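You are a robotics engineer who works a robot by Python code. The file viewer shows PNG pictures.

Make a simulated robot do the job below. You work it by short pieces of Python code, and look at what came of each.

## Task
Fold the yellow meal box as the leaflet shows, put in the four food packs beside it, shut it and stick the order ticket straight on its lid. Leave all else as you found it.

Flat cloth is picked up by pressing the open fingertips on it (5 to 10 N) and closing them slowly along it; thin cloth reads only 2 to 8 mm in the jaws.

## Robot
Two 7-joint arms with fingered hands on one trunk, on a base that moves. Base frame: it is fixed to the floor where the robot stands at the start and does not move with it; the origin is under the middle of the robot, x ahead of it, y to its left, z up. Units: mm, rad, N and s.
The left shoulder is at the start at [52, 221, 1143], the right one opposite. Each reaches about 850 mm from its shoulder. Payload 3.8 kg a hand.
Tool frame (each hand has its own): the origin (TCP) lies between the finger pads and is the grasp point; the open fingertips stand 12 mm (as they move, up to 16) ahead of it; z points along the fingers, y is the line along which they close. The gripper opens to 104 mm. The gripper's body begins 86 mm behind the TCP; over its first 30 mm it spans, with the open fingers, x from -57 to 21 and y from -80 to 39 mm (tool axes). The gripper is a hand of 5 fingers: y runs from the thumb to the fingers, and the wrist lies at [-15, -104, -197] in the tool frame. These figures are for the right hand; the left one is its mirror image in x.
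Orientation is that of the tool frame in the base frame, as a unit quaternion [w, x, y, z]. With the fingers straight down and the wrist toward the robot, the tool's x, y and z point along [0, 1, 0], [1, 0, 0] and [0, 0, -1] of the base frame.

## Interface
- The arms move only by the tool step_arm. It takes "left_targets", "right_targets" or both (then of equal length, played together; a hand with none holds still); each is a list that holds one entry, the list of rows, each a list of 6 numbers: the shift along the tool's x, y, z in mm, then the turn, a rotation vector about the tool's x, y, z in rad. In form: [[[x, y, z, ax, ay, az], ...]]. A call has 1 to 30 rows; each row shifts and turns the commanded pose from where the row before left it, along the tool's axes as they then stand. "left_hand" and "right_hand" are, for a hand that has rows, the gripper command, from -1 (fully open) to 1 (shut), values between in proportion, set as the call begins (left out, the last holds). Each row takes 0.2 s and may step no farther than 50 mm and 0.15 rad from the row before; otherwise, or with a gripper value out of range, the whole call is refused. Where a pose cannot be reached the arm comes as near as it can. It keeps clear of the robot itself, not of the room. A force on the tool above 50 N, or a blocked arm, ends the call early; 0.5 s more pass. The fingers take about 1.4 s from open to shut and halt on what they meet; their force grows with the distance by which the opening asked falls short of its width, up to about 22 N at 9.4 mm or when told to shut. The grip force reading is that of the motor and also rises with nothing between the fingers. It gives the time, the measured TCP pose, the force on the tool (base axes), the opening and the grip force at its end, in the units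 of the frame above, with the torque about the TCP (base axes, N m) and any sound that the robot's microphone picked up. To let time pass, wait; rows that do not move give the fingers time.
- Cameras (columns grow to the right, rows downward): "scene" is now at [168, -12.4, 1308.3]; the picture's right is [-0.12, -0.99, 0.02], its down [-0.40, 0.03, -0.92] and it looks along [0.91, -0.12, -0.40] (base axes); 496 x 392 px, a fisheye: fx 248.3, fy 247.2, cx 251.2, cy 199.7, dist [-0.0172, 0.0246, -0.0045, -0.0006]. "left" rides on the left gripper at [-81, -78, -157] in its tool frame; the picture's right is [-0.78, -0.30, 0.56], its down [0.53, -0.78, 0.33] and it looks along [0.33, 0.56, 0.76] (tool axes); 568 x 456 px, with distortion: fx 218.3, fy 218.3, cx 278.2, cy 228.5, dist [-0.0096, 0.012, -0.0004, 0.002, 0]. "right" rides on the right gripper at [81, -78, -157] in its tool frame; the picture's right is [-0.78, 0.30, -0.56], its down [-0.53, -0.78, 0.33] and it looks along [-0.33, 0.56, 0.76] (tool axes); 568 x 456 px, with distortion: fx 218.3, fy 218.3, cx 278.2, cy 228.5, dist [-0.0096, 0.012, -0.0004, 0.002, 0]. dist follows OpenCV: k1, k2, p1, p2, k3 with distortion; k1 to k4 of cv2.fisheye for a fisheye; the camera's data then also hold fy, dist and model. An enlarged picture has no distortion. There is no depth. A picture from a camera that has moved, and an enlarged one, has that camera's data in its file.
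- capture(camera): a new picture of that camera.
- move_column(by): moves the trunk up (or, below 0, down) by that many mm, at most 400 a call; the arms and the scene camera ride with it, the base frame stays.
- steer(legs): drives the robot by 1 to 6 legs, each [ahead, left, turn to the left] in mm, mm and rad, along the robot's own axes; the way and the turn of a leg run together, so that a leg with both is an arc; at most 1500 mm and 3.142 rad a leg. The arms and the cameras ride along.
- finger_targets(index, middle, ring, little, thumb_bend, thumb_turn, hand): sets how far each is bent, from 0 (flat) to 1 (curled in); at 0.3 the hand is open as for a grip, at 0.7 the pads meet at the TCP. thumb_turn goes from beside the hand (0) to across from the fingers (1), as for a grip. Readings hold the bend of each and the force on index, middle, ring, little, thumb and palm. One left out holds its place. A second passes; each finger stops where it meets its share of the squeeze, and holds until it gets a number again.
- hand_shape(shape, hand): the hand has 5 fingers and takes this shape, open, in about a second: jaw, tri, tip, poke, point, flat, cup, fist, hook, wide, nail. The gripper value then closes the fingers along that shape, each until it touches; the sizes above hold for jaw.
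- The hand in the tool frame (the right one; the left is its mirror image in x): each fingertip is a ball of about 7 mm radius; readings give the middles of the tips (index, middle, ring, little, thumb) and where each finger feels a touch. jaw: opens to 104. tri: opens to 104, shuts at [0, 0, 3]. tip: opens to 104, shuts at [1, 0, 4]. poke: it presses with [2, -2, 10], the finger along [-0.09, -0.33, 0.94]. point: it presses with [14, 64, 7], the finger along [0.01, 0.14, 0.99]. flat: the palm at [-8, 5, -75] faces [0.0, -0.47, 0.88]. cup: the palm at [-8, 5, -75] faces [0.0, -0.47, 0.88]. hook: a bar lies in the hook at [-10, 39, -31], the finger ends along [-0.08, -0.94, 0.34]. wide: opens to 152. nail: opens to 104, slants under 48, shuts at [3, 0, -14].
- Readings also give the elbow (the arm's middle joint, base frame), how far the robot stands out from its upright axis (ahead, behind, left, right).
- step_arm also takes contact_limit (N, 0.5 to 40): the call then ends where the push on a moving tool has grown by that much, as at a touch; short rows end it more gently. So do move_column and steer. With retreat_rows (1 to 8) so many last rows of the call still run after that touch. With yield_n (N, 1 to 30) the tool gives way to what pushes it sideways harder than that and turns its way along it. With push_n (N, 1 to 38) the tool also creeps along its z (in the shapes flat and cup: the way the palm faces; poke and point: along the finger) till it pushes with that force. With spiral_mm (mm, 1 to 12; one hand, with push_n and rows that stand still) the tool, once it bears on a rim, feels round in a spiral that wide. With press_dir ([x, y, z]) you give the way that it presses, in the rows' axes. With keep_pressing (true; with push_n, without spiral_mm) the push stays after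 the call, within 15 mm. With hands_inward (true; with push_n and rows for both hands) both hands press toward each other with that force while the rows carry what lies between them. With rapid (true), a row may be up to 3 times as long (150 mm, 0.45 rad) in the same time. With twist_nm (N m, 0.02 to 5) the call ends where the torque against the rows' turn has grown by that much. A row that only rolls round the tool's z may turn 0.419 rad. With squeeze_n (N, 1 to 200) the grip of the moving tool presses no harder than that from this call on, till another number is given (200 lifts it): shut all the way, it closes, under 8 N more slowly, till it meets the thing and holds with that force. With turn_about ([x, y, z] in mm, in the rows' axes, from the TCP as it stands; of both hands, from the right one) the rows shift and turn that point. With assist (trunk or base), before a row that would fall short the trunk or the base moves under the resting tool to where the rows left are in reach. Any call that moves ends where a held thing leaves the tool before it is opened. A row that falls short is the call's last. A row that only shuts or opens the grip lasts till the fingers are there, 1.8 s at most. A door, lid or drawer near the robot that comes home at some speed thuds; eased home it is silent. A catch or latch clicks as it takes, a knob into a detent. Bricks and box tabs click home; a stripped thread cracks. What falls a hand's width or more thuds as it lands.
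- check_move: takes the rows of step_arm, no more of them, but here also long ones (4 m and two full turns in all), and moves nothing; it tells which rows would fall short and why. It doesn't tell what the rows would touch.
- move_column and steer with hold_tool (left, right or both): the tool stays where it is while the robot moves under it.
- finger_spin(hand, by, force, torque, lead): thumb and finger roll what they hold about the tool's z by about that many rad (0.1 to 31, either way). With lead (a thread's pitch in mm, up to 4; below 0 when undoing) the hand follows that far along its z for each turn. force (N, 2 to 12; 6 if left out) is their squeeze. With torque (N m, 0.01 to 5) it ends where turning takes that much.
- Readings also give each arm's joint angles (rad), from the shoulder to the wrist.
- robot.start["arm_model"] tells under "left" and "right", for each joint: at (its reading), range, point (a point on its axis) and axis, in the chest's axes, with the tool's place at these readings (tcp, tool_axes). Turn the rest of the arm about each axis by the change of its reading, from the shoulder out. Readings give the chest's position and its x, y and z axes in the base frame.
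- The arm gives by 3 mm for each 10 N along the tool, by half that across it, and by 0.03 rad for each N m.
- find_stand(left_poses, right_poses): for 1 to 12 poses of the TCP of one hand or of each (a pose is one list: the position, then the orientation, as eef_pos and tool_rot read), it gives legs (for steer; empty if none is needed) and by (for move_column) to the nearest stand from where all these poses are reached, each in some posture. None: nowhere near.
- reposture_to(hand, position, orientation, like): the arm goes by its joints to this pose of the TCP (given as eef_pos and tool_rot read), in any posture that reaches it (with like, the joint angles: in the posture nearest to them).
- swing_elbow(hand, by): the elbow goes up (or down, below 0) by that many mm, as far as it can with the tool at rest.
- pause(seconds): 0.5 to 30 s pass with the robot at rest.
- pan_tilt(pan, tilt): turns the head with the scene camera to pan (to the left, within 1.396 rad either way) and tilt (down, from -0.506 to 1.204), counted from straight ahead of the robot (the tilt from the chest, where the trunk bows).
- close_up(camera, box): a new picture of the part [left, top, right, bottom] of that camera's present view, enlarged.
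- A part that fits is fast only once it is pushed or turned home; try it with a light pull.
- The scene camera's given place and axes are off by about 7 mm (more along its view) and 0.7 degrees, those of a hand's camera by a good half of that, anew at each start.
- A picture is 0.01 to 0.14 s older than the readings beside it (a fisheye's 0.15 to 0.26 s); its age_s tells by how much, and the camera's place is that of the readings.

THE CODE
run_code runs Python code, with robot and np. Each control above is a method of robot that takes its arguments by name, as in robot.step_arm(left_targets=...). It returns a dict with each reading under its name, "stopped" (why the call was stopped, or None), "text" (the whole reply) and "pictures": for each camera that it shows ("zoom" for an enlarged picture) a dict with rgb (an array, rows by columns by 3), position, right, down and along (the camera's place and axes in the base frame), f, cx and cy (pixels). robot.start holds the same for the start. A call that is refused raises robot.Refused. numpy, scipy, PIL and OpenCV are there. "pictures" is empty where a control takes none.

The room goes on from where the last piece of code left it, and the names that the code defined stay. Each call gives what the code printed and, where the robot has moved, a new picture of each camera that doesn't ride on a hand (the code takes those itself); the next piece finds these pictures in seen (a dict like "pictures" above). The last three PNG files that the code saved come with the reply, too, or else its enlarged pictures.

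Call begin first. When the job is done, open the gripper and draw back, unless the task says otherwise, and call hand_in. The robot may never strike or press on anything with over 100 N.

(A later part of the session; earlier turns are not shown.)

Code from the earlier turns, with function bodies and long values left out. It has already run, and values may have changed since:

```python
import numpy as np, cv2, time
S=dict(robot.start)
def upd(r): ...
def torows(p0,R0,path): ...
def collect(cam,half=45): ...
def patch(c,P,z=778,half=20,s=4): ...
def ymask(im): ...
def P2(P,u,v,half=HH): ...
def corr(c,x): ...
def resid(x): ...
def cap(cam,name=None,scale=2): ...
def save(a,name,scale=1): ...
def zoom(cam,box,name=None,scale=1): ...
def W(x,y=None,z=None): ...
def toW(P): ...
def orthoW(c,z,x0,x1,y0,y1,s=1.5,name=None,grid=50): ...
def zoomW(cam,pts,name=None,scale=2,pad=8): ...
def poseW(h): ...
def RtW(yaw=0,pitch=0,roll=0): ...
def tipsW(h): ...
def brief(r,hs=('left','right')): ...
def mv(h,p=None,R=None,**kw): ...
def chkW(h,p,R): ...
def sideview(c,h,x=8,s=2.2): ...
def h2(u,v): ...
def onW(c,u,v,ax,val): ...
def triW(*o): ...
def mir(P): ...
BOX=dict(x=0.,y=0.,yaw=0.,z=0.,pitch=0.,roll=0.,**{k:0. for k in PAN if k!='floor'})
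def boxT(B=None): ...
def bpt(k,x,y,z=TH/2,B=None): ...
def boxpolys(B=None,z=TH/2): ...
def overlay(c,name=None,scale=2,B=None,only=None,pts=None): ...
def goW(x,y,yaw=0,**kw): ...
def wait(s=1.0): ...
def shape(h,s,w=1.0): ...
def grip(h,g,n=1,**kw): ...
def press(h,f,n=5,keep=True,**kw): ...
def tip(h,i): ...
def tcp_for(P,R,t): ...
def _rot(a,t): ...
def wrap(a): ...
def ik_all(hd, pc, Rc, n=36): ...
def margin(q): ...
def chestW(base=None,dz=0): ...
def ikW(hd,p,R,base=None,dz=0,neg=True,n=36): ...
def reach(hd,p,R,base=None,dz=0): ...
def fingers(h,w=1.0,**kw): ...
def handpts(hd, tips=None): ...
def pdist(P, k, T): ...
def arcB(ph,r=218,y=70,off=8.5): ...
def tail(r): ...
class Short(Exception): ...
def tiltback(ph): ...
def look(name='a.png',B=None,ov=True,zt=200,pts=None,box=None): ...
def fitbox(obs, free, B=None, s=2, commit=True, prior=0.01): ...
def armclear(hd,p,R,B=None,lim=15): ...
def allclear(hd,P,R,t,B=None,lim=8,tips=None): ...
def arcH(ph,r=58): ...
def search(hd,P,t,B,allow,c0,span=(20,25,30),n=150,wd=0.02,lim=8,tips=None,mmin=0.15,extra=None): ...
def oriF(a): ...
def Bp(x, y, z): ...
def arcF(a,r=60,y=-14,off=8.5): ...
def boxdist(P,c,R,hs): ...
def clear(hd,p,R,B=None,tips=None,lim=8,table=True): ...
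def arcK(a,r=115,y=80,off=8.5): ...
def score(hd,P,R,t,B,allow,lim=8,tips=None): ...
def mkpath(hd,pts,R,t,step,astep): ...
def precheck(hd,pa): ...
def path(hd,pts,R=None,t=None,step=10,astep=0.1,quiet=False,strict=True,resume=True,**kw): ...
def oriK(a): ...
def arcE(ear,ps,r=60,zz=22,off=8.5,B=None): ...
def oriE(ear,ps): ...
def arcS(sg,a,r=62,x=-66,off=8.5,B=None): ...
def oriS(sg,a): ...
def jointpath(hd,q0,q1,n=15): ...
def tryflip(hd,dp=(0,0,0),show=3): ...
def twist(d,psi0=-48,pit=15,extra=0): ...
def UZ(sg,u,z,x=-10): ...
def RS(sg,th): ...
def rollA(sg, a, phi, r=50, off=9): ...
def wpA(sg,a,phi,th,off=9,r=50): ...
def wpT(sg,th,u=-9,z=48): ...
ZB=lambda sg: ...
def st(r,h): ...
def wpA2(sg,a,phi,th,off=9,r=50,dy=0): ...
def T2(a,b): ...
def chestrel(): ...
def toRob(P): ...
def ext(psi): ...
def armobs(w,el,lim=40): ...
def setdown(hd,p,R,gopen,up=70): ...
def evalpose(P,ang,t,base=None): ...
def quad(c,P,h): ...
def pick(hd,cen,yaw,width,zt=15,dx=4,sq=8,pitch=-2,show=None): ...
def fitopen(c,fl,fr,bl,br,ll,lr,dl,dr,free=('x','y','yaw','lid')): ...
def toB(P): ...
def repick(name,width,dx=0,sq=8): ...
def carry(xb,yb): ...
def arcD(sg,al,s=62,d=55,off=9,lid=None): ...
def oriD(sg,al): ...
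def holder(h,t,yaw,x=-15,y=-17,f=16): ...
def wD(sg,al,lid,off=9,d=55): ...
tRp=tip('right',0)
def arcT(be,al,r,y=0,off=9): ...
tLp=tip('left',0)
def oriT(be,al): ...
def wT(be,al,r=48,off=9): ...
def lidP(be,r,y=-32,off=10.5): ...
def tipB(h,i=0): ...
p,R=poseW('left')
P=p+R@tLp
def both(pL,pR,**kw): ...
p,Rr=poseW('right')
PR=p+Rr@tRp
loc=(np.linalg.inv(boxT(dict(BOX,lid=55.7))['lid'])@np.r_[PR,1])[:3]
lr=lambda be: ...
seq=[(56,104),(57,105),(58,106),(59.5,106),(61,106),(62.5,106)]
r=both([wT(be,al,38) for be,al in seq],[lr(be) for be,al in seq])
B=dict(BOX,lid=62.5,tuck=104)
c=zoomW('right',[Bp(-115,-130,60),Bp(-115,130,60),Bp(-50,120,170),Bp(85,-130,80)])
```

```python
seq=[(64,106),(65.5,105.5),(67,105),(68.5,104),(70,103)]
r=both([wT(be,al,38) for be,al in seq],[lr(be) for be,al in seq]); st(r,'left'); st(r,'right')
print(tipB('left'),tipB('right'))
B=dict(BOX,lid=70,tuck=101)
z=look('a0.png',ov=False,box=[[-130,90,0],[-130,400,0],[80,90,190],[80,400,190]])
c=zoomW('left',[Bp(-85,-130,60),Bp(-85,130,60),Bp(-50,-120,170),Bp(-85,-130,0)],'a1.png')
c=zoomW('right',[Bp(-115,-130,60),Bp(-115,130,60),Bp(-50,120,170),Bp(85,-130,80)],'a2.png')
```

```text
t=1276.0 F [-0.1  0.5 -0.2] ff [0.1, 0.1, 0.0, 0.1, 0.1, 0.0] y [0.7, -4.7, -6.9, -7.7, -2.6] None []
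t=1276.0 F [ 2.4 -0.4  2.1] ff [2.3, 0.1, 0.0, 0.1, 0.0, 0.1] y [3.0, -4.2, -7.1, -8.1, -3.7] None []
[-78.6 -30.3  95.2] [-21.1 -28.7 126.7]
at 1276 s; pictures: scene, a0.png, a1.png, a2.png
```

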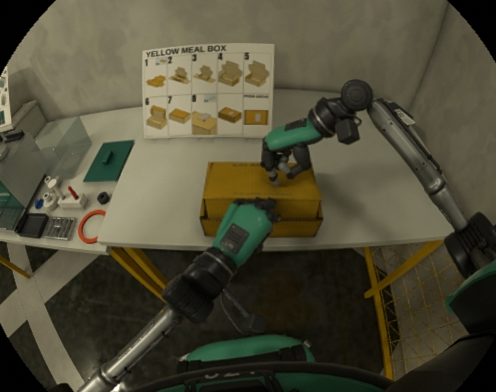

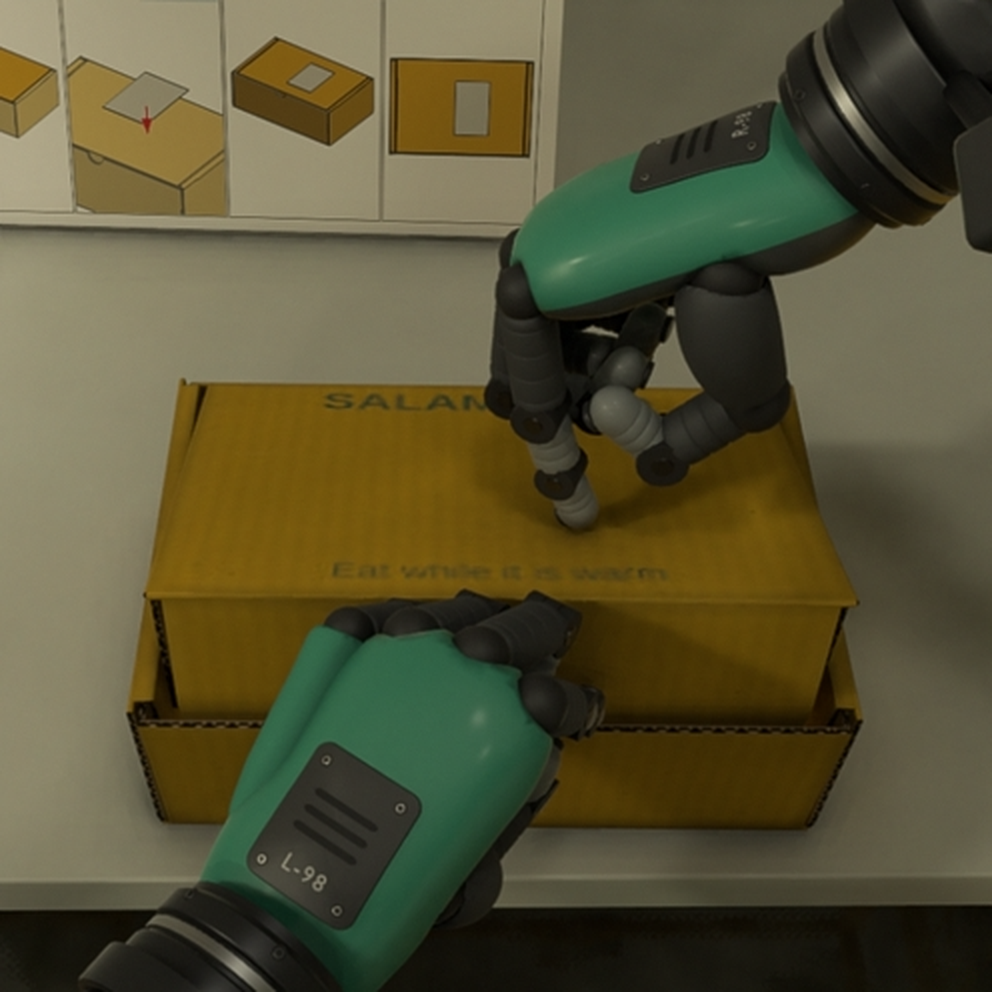

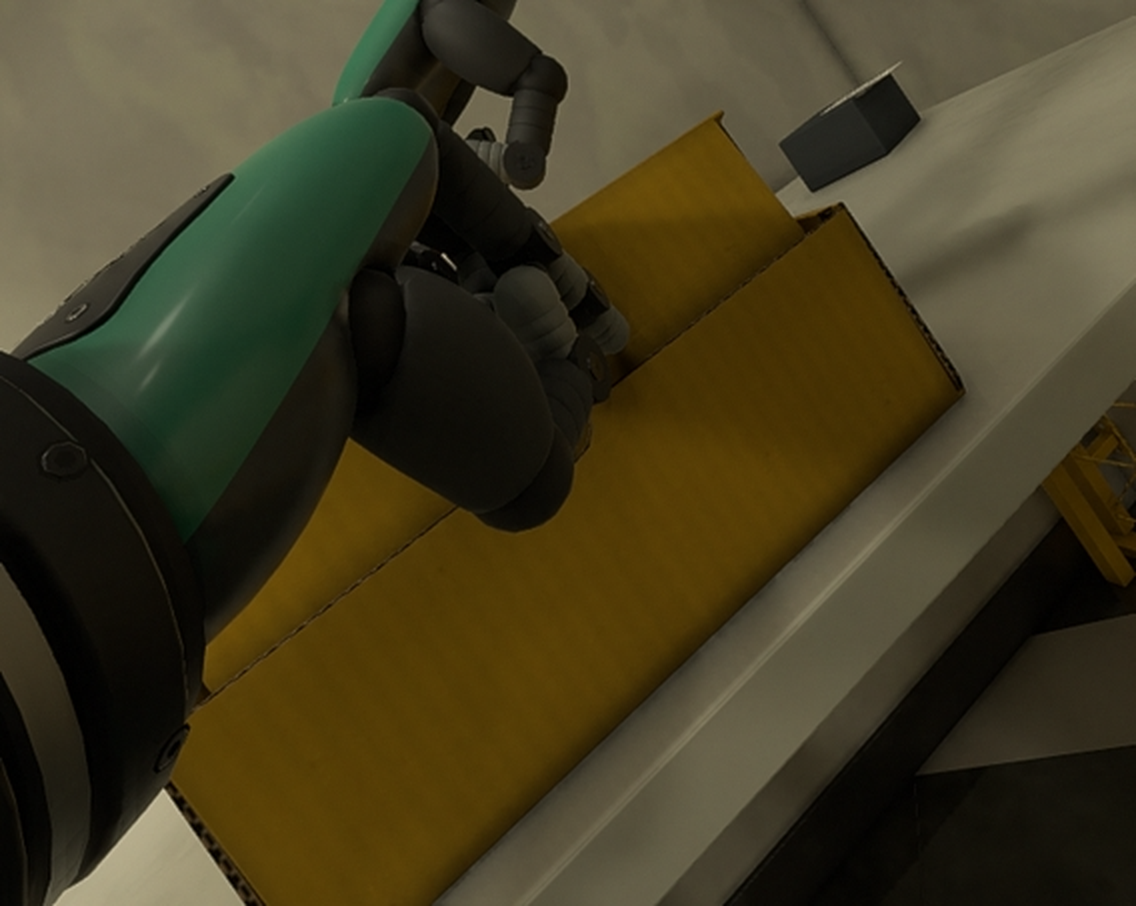

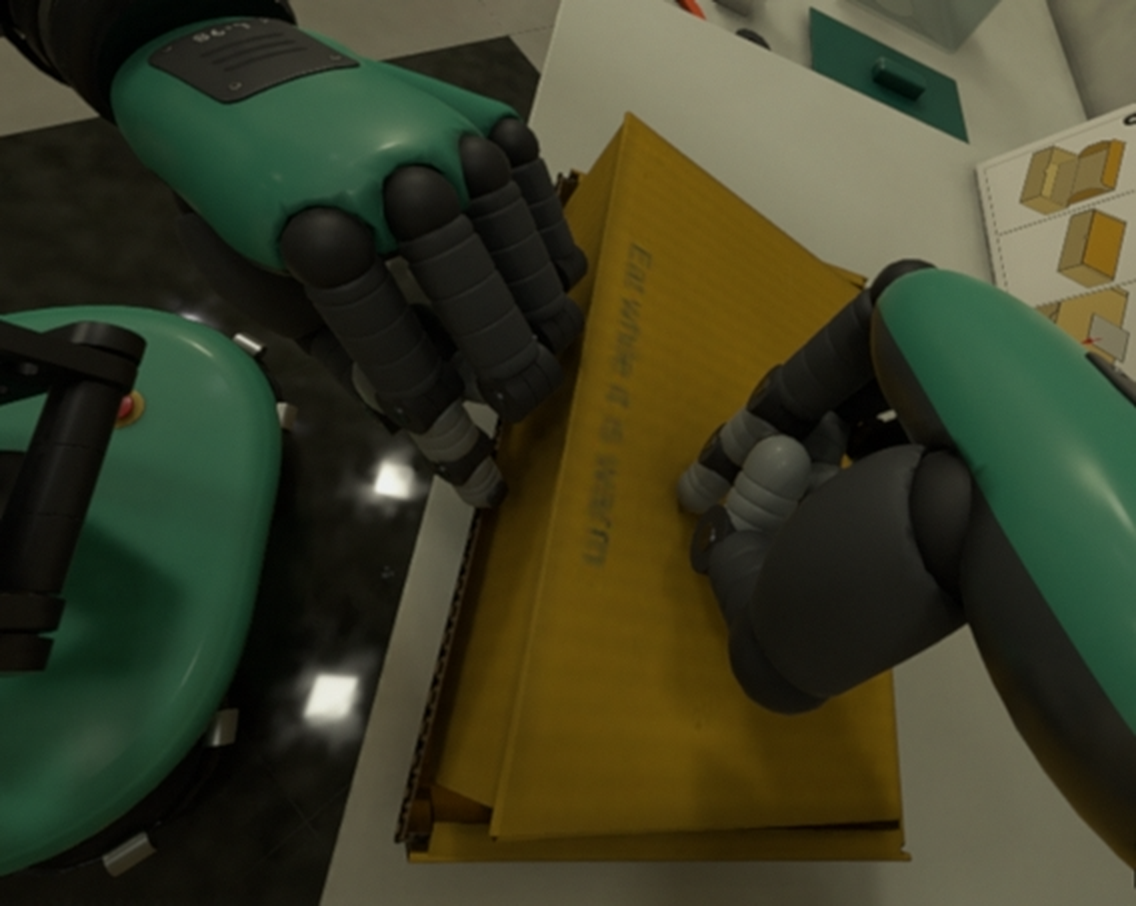

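```python
BOX.update(x=-24.5,yaw=0.5,y=243.5,lid=70,tuck=101)
p,R=poseW('left'); P=p+R@tLp
r=path('left',[P+[-15,0,4],P+[-45,25,15]],t=tLp,step=12,quiet=True); st(r,'right')
p,Rr=poseW('right'); PR=p+Rr@tRp
loc=(np.linalg.inv(boxT(dict(BOX,lid=70))['lid'])@np.r_[PR,1])[:3]; print('right in lid frame',loc.round(1))
loc[2]=-7.5
for be in (76,82):
    r=path('right',[lr(be)],t=tRp,step=3,quiet=True,contact_limit=15); st(r,'right'); print(tipB('right'))
z=look('a0.png',ov=False,box=[[-130,90,0],[-130,400,0],[80,90,190],[80,400,190]])
c=zoomW('left',[Bp(-85,-130,60),Bp(-85,130,60),Bp(-50,-120,170),Bp(-85,-130,0)],'a1.png')
c=zoomW('right',[Bp(-115,-130,60),Bp(-115,130,60),Bp(-50,120,170),Bp(85,-130,80)],'a2.png')
```

```text
t=1277.8 F [-0.4  0.3  1.6] ff [1.2, 0.0, 0.1, 0.1, 0.0, 0.0] y [0.8, -4.2, -7.1, -8.1, -3.7] None []
right in lid frame [273.1 -30.   -6.2]
t=1279.1 F [-0.2  0.5  1. ] ff [1.1, 0.0, 0.0, 0.0, 0.1, 0.1] y [-0.6, -4.2, -7.1, -8.1, -3.7] None []
[-30.9 -31.  117. ]
t=1280.6 F [0.9 0.7 1. ] ff [2.0, 0.0, 0.0, 0.0, 0.0, 0.0] y [-8.4, -4.2, -7.1, -8.1, -3.7] None []
[-38.9 -37.5 110.6]
at 1281 s; pictures: scene, a0.png, a1.png, a2.png
```

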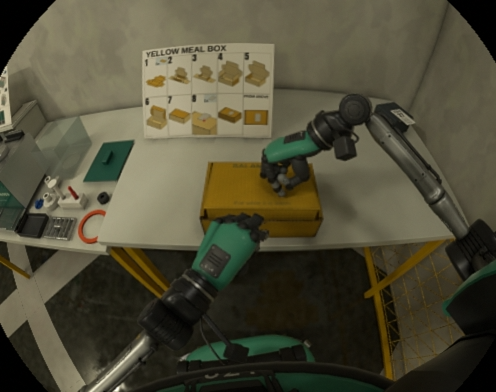

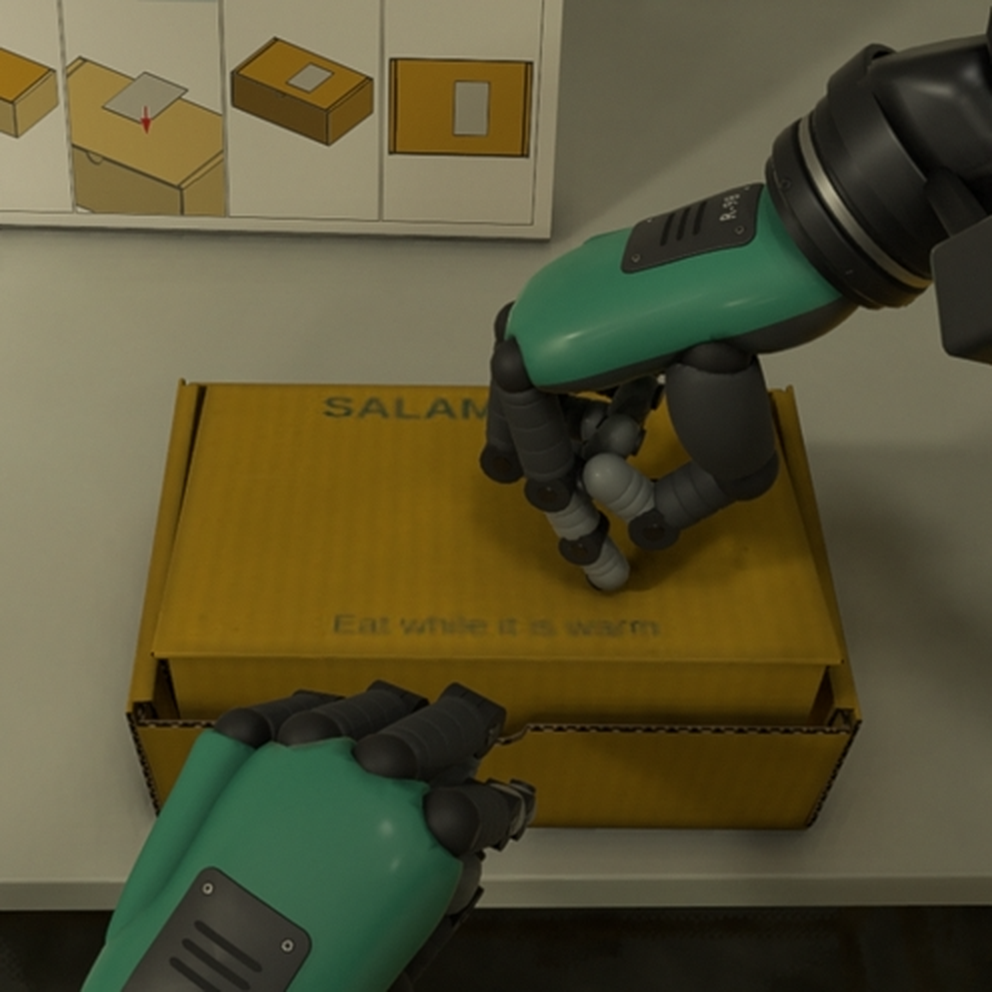

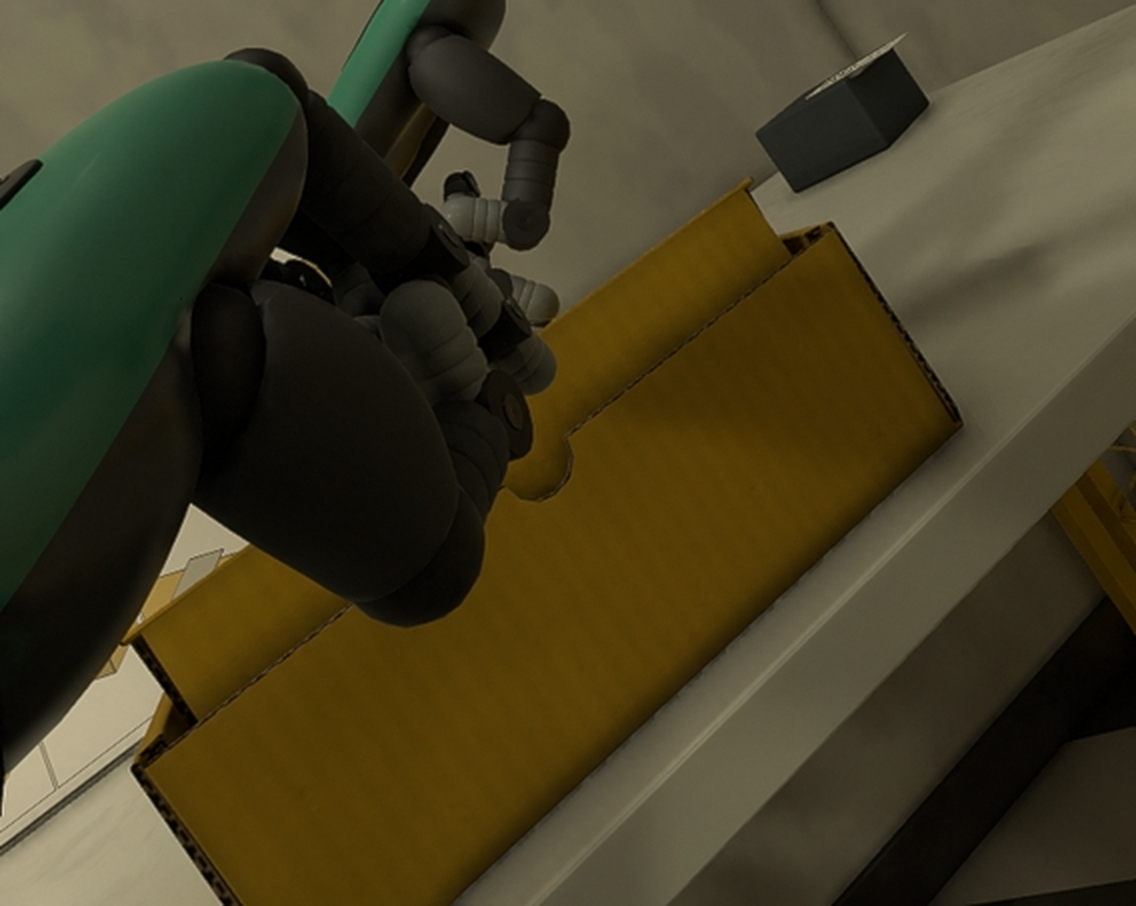

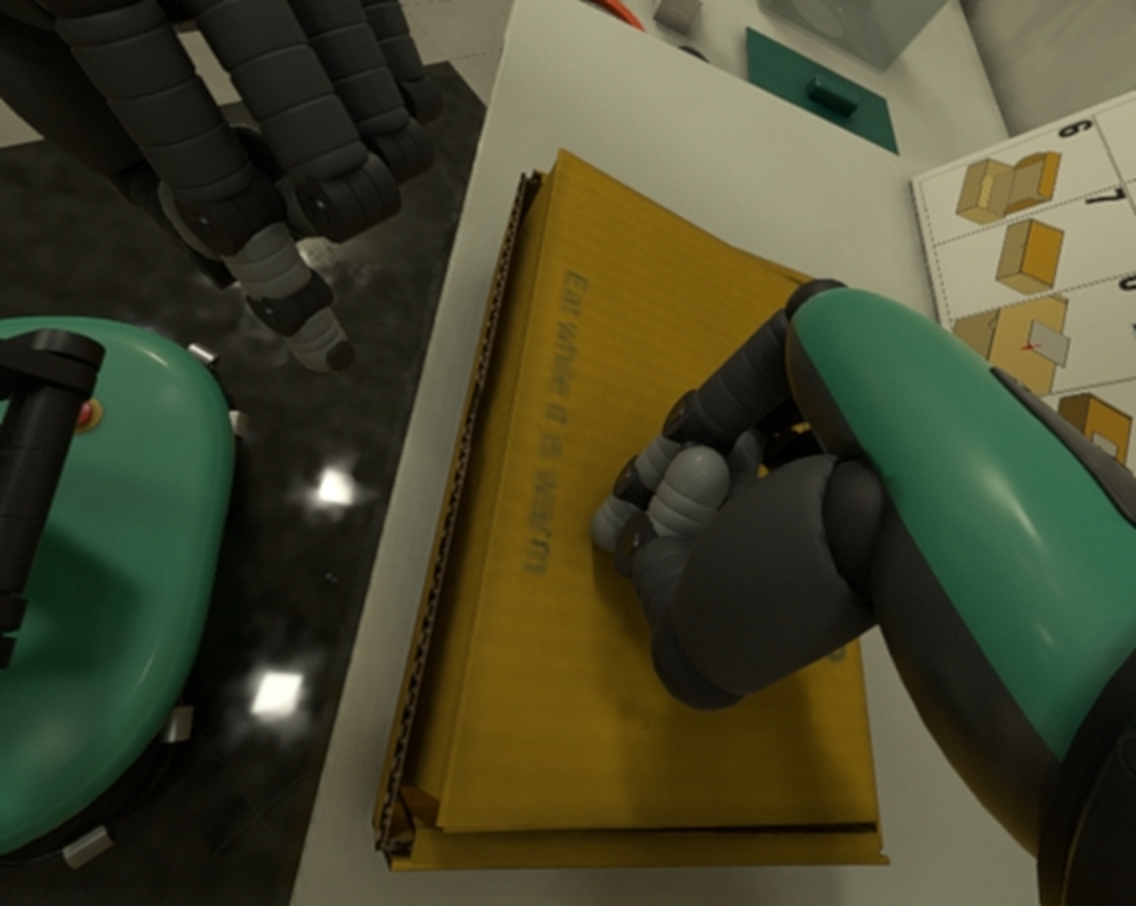

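```python
for be in (86,90,93):
    r=path('right',[lr(be)],t=tRp,step=3,quiet=True,contact_limit=9); st(r,'right'); print(tipB('right'),r.get('heard'))
    if r['stopped']: break
z=look('a0.png',ov=False,box=[[-130,90,0],[-130,400,0],[80,90,190],[80,400,190]])
c=zoomW('left',[Bp(-85,-130,60),Bp(-85,130,60),Bp(-50,-120,170),Bp(-85,-130,0)],'a1.png')
c=zoomW('right',[Bp(-115,-130,60),Bp(-115,130,60),Bp(-50,120,170),Bp(85,-130,80)],'a2.png')
```

```text
t=1281.5 F [-1.  -0.8  1. ] ff [1.8, 0.1, 0.0, 0.1, 0.1, 0.1] y [-7.0, -4.2, -7.1, -8.1, -3.7] None []
[-40.5 -37.1 100.1] None
t=1282.5 F [0.7 0.3 1.4] ff [1.4, 0.0, 0.0, 0.0, 0.0, 0.1] y [-7.7, -4.2, -7.1, -8.1, -3.7] None []
[-41.6 -39.7  94.5] None
t=1283.6 F [0.2 0.3 1.7] ff [1.7, 0.0, 0.0, 0.0, 0.1, 0.0] y [-7.7, -4.2, -7.1, -8.1, -3.7] None []
[-43.3 -34.1  87.4] None
at 1284 s; pictures: scene, a0.png, a1.png, a2.png
```

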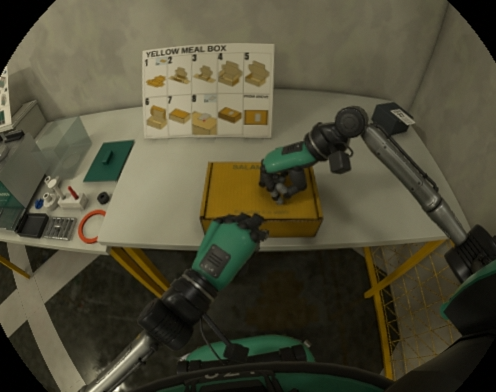

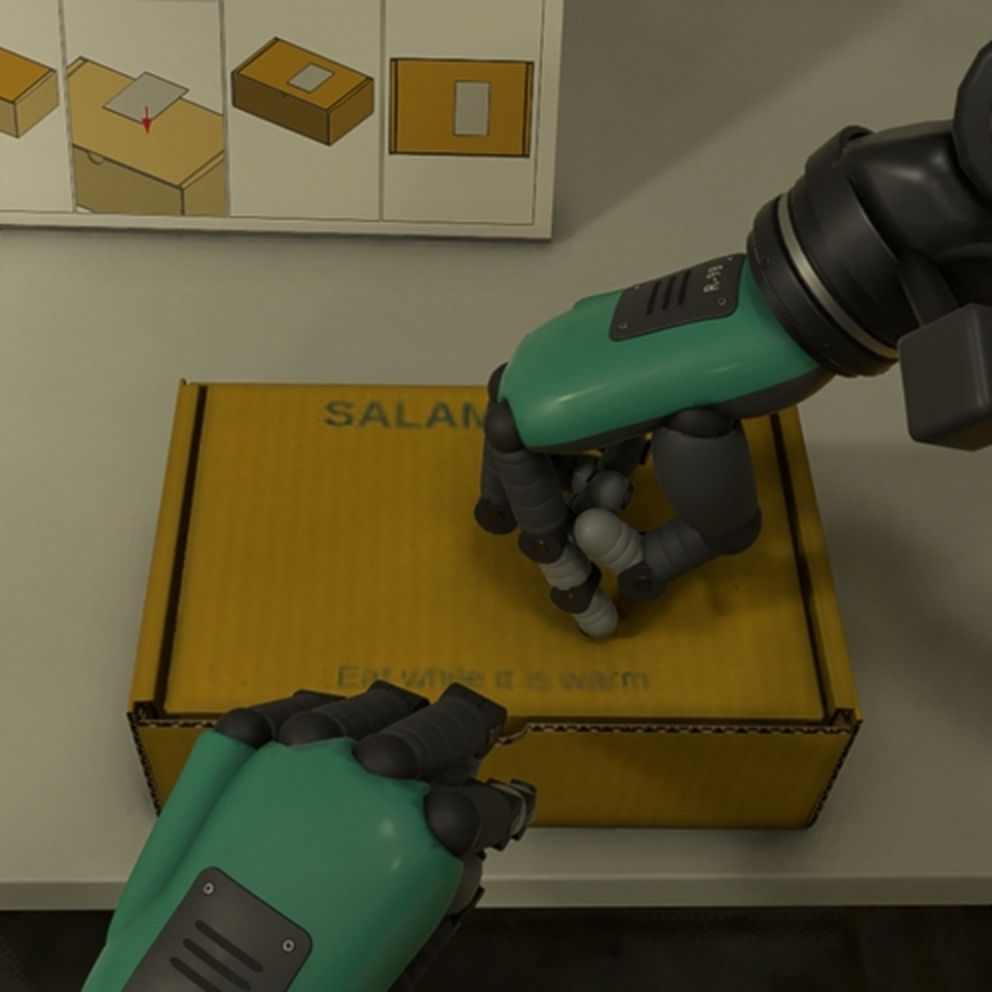

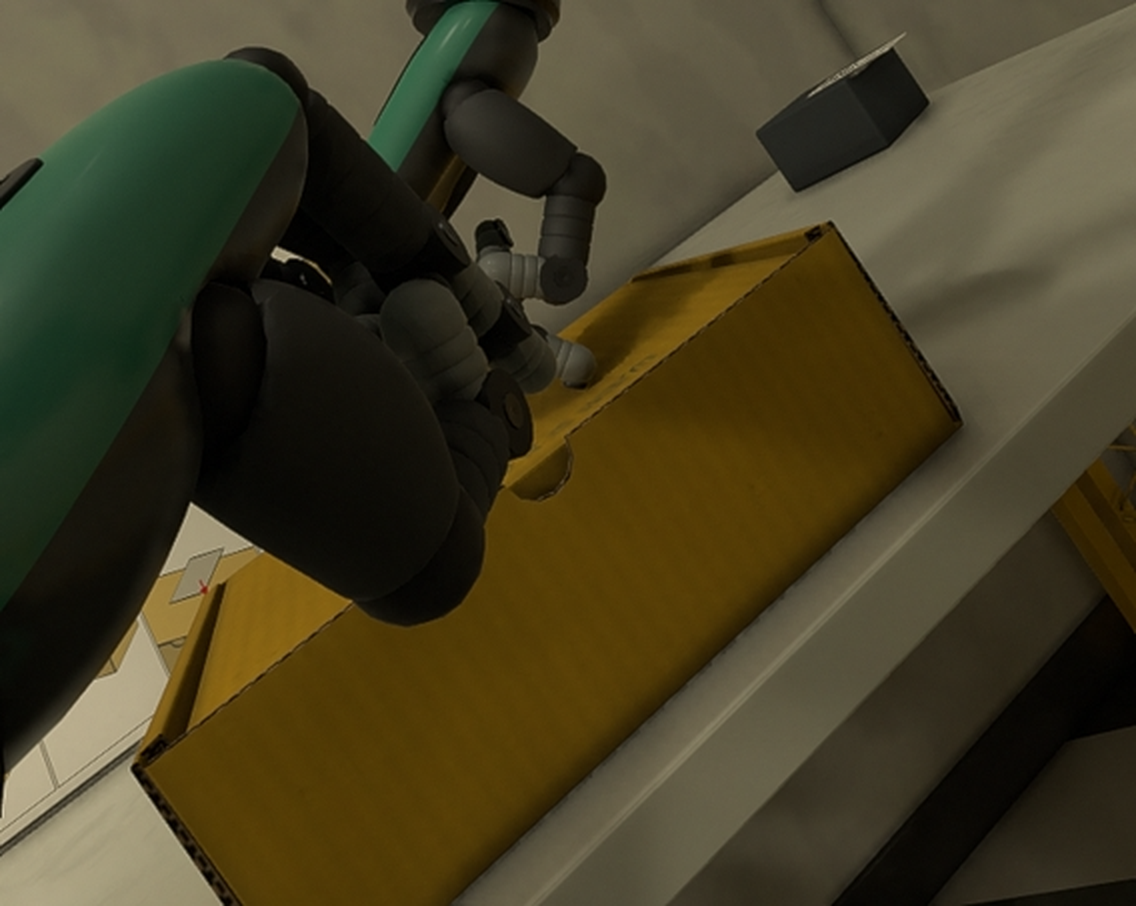

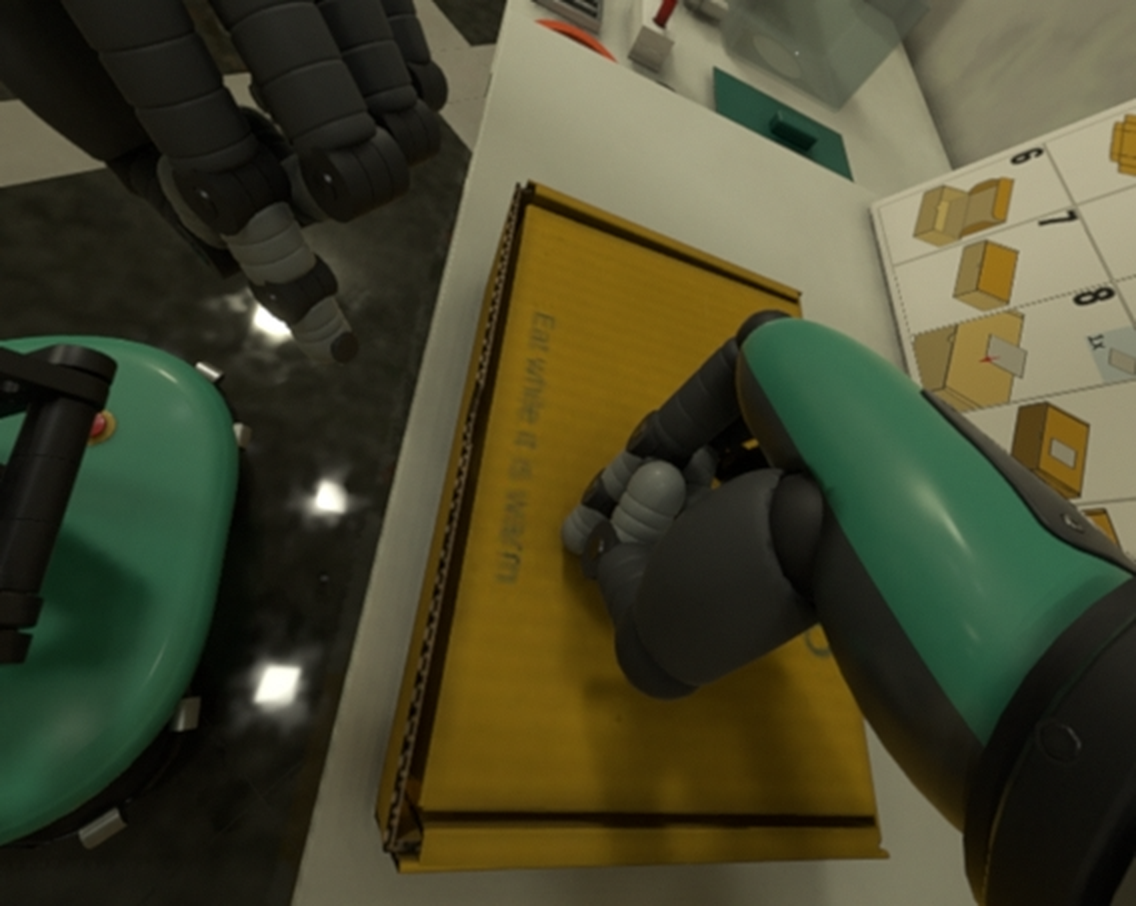

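```python
p,R=poseW('right'); P=p+R@tRp
r=path('right',[P+[0,0,-6]],t=tRp,step=1.5,quiet=True,contact_limit=4); st(r,'right'); print(tipB('right'),r.get('heard'))
r=robot.pause(seconds=1.0); upd(r); st(r,'right'); print(tipB('right'))
p,R=poseW('right'); P=p+R@tRp
for dz in (4,8,12,18,30):
    r=path('right',[P+[0,0,dz]],t=tRp,step=3,quiet=True); st(r,'right'); print(tipB('right'),r.get('heard'))
upd(robot.pause(seconds=2))
z=look('a0.png',ov=False,box=[[-130,90,0],[-130,400,0],[80,90,190],[80,400,190]])
c=zoomW('left',[Bp(-85,-130,60),Bp(-85,130,60),Bp(-50,-120,170),Bp(-85,-130,0)],'a1.png')
c=zoomW('right',[Bp(-115,-130,60),Bp(-115,130,60),Bp(-50,120,170),Bp(85,-130,80)],'a2.png')
```

```text
t=1284.8 stopped=stopped in row 4 (right hand): the force on the tool changed by as much as was asked; the commanded pose now lies on the row's line, as far along as the tool got ['right_touch: [[-2.4, -5.7, 7.1], -, -, -, -]', "stopped in row 4 (right hand): the force on the tool changed by as much as was asked; the commanded pose now lies on the row's line, as far along as the tool got"]
 right pW=[-61.7 215.9  85.9] z=[-0.17  0.04 -0.98] y=[ 0.26  0.96 -0.  ] F=[-0.8 -1.   2.7] w=0.1 ff=[2.5, 0.0, 0.0, 0.0, 0.0, 0.0]
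  pt [-63.4 217.3  83.5] q [0.623, 0.791, -0.543, 1.953, 1.361, -1.347, -0.367]
t=1284.8 F [-0.8 -1.   2.7] ff [2.5, 0.0, 0.0, 0.0, 0.0, 0.0] y [-7.2, -4.2, -7.1, -8.1, -3.7] stopped in row 4 (right hand): the force on the tool changed by as much as was asked; the commanded pose now lies on the row's line, as far along as the tool got []
[-43.6 -33.   86.2] None
t=1285.8 F [-0.8 -1.9  3.7] ff [3.5, 0.0, 0.1, 0.0, 0.0, 0.0] y [-7.8, -4.2, -7.1, -8.1, -3.7] None []
[-43.4 -33.8  86.8]
t=1286.6 F [0.6 0.2 0.6] ff [0.0, 0.0, 0.1, 0.0, 0.1, 0.0] y [-0.7, -4.2, -7.1, -8.1, -3.7] None []
[-39.5 -29.5  88.3] None
t=1287.5 F [-0.7 -0.7 -0.2] ff [0.0, 0.0, 0.0, 0.0, 0.1, 0.1] y [1.2, -4.2, -7.1, -8.1, -3.7] None []
[-40.5 -26.3  92.1] None
t=1288.3 F [-0.1 -0.4  0.5] ff [0.0, 0.2, 0.0, 0.1, 0.1, 0.0] y [1.2, -4.2, -7.1, -8.1, -3.7] None []
[-39.1 -25.5  95.6] None
t=1289.3 F [ 0.3 -0.3  0. ] ff [0.0, 0.0, 0.0, 0.0, 0.0, 0.1] y [1.2, -4.2, -7.1, -8.1, -3.7] None []
[-41.2 -24.7 100.6] None
t=1290.6 F [-0.1 -0.2 -0.1] ff [0.0, 0.0, 0.0, 0.1, 0.1, 0.0] y [1.2, -4.2, -7.1, -8.1, -3.7] None []
[-39.9 -26.2 115.6] None
at 1293 s; pictures: scene, a0.png, a1.png, a2.png
```

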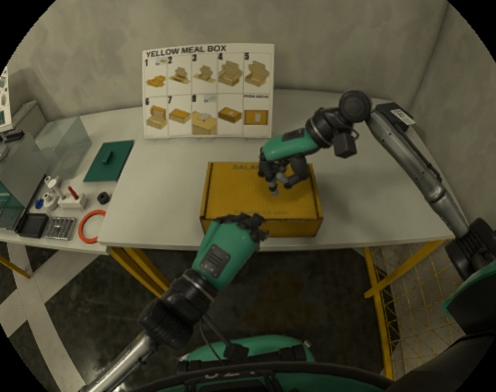

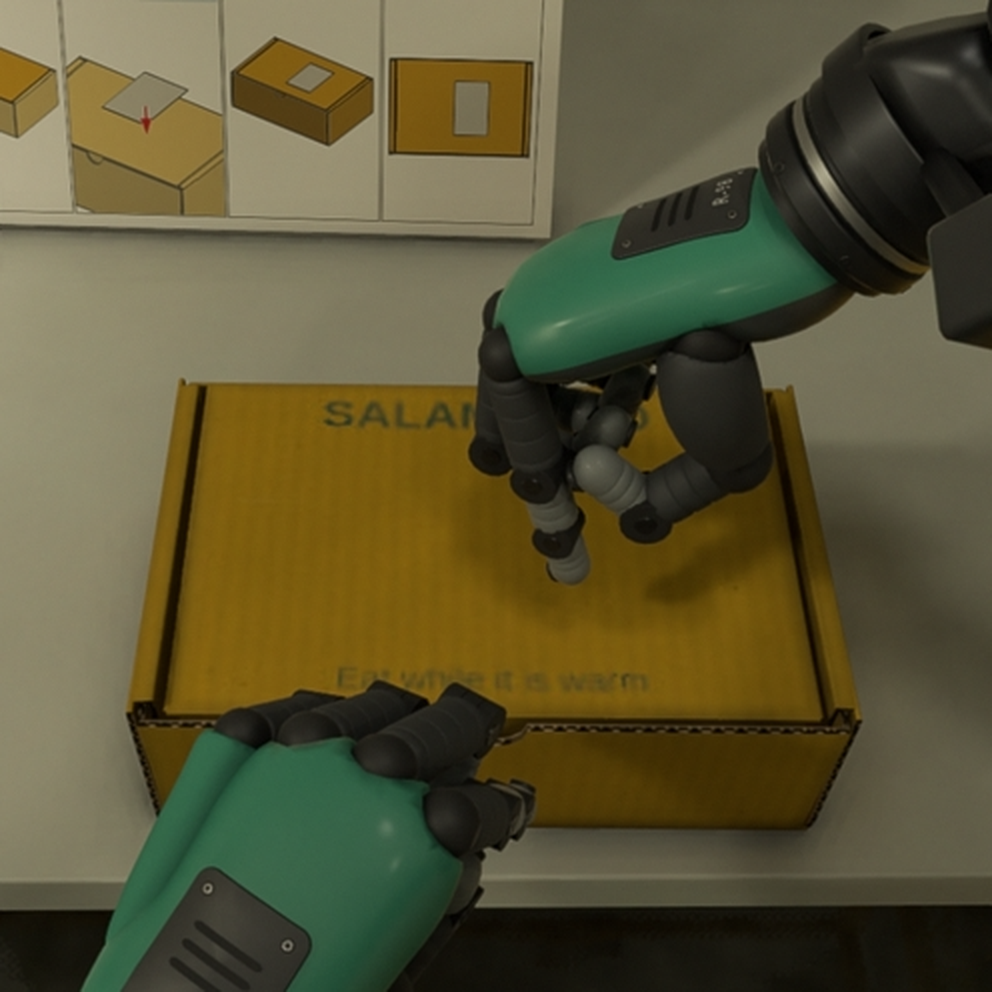

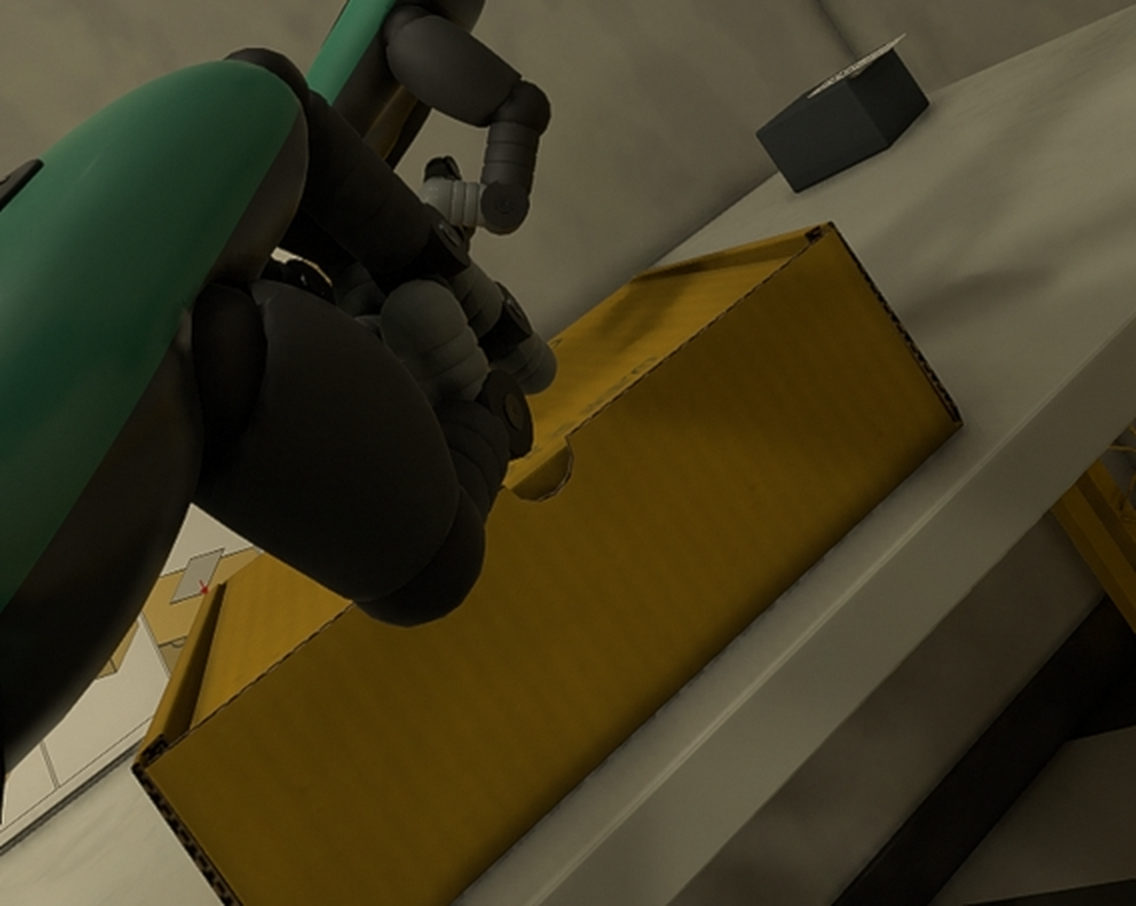

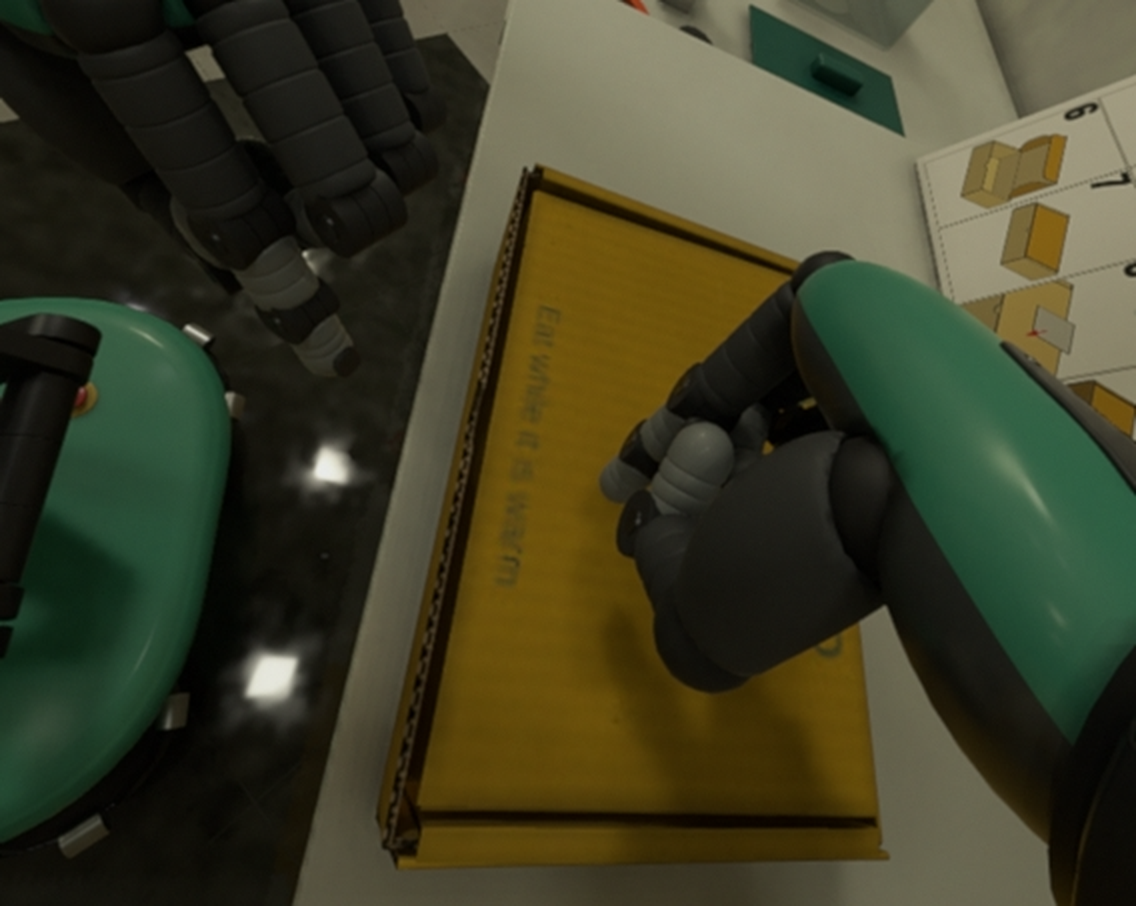

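```python
p,R=poseW('left')
path('left',[p+[-10,120,90],(np.array([-130,480,260.]),RtW(-10,25,0))],step=30,quiet=True)
p,R=poseW('right')
path('right',[p+[0,0,60],(np.array([-60,-20,240.]),RtW(20,15,0))],step=30,quiet=True)
BOX.update(lid=91,tuck=88,dustL=90,dustR=90)
z=look('a0.png',ov=False,box=[[-130,90,0],[-130,400,0],[80,90,90],[80,400,90]])
z1=zoomW('scene',[[250,200,5],[250,400,5],[310,200,130],[310,400,130]],'a1.png')
z2=zoomW('scene',[[330,-380,0],[330,-200,0],[480,-200,120],[480,-380,120]],'a2.png')
```

```text
Traceback (most recent call last):
  File "code217", line 2, in <module>
    path('left',[p+[-10,120,90],(np.array([-130,480,260.]),RtW(-10,25,0))],step=30,quiet=True)
    ~~~~^^^^^^^^^^^^^^^^^^^^^^^^^^^^^^^^^^^^^^^^^^^^^^^^^^^^^^^^^^^^^^^^^^^^^^^^^^^^^^^^^^^^^^
  File "code66", line 17, in path
    if not tx.startswith('every row'): raise Short('precheck: '+tx)
                                       ^^^^^^^^^^^^^^^^^^^^^^^^^^^^
Short: precheck: left hand would fall short: row 4, 5, 6, 7, 8, 9, 10, 11, 12, 13 (row 4: joint 4 at its end (1 is at the shoulder); short by 18.0 mm and 0.0 rad; the last pose is in reach with the trunk moved by 150.0 mm; with assist the robot looks for a place from which the rows are in reach)
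at 1293 s; pictures: scene
```

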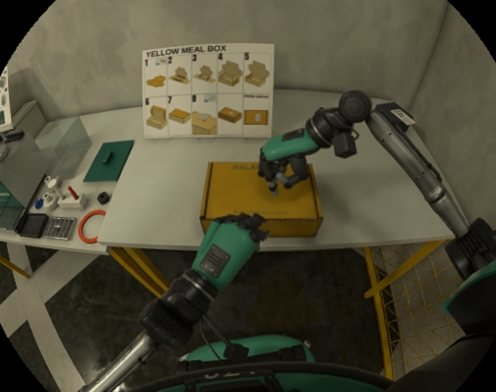

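```python
p,R=poseW('left')
path('left',[p+[0,150,30],(np.array([-30,500,190.]),RtW(-10,25,0))],step=30,quiet=True)
p,R=poseW('right')
path('right',[p+[0,0,50],(np.array([10,0,200.]),RtW(20,15,0))],step=30,quiet=True)
BOX.update(lid=91,tuck=88,dustL=90,dustR=90)
z=look('a0.png',ov=False,box=[[-130,90,0],[-130,400,0],[80,90,90],[80,400,90]])
z1=zoomW('scene',[[250,200,5],[250,400,5],[310,200,130],[310,400,130]],'a1.png')
z2=zoomW('right',[[330,-380,0],[330,-200,0],[480,-200,120],[480,-380,120]],'a2.png')
```

```text
at 1299 s; pictures: scene, a0.png, a1.png, a2.png
```

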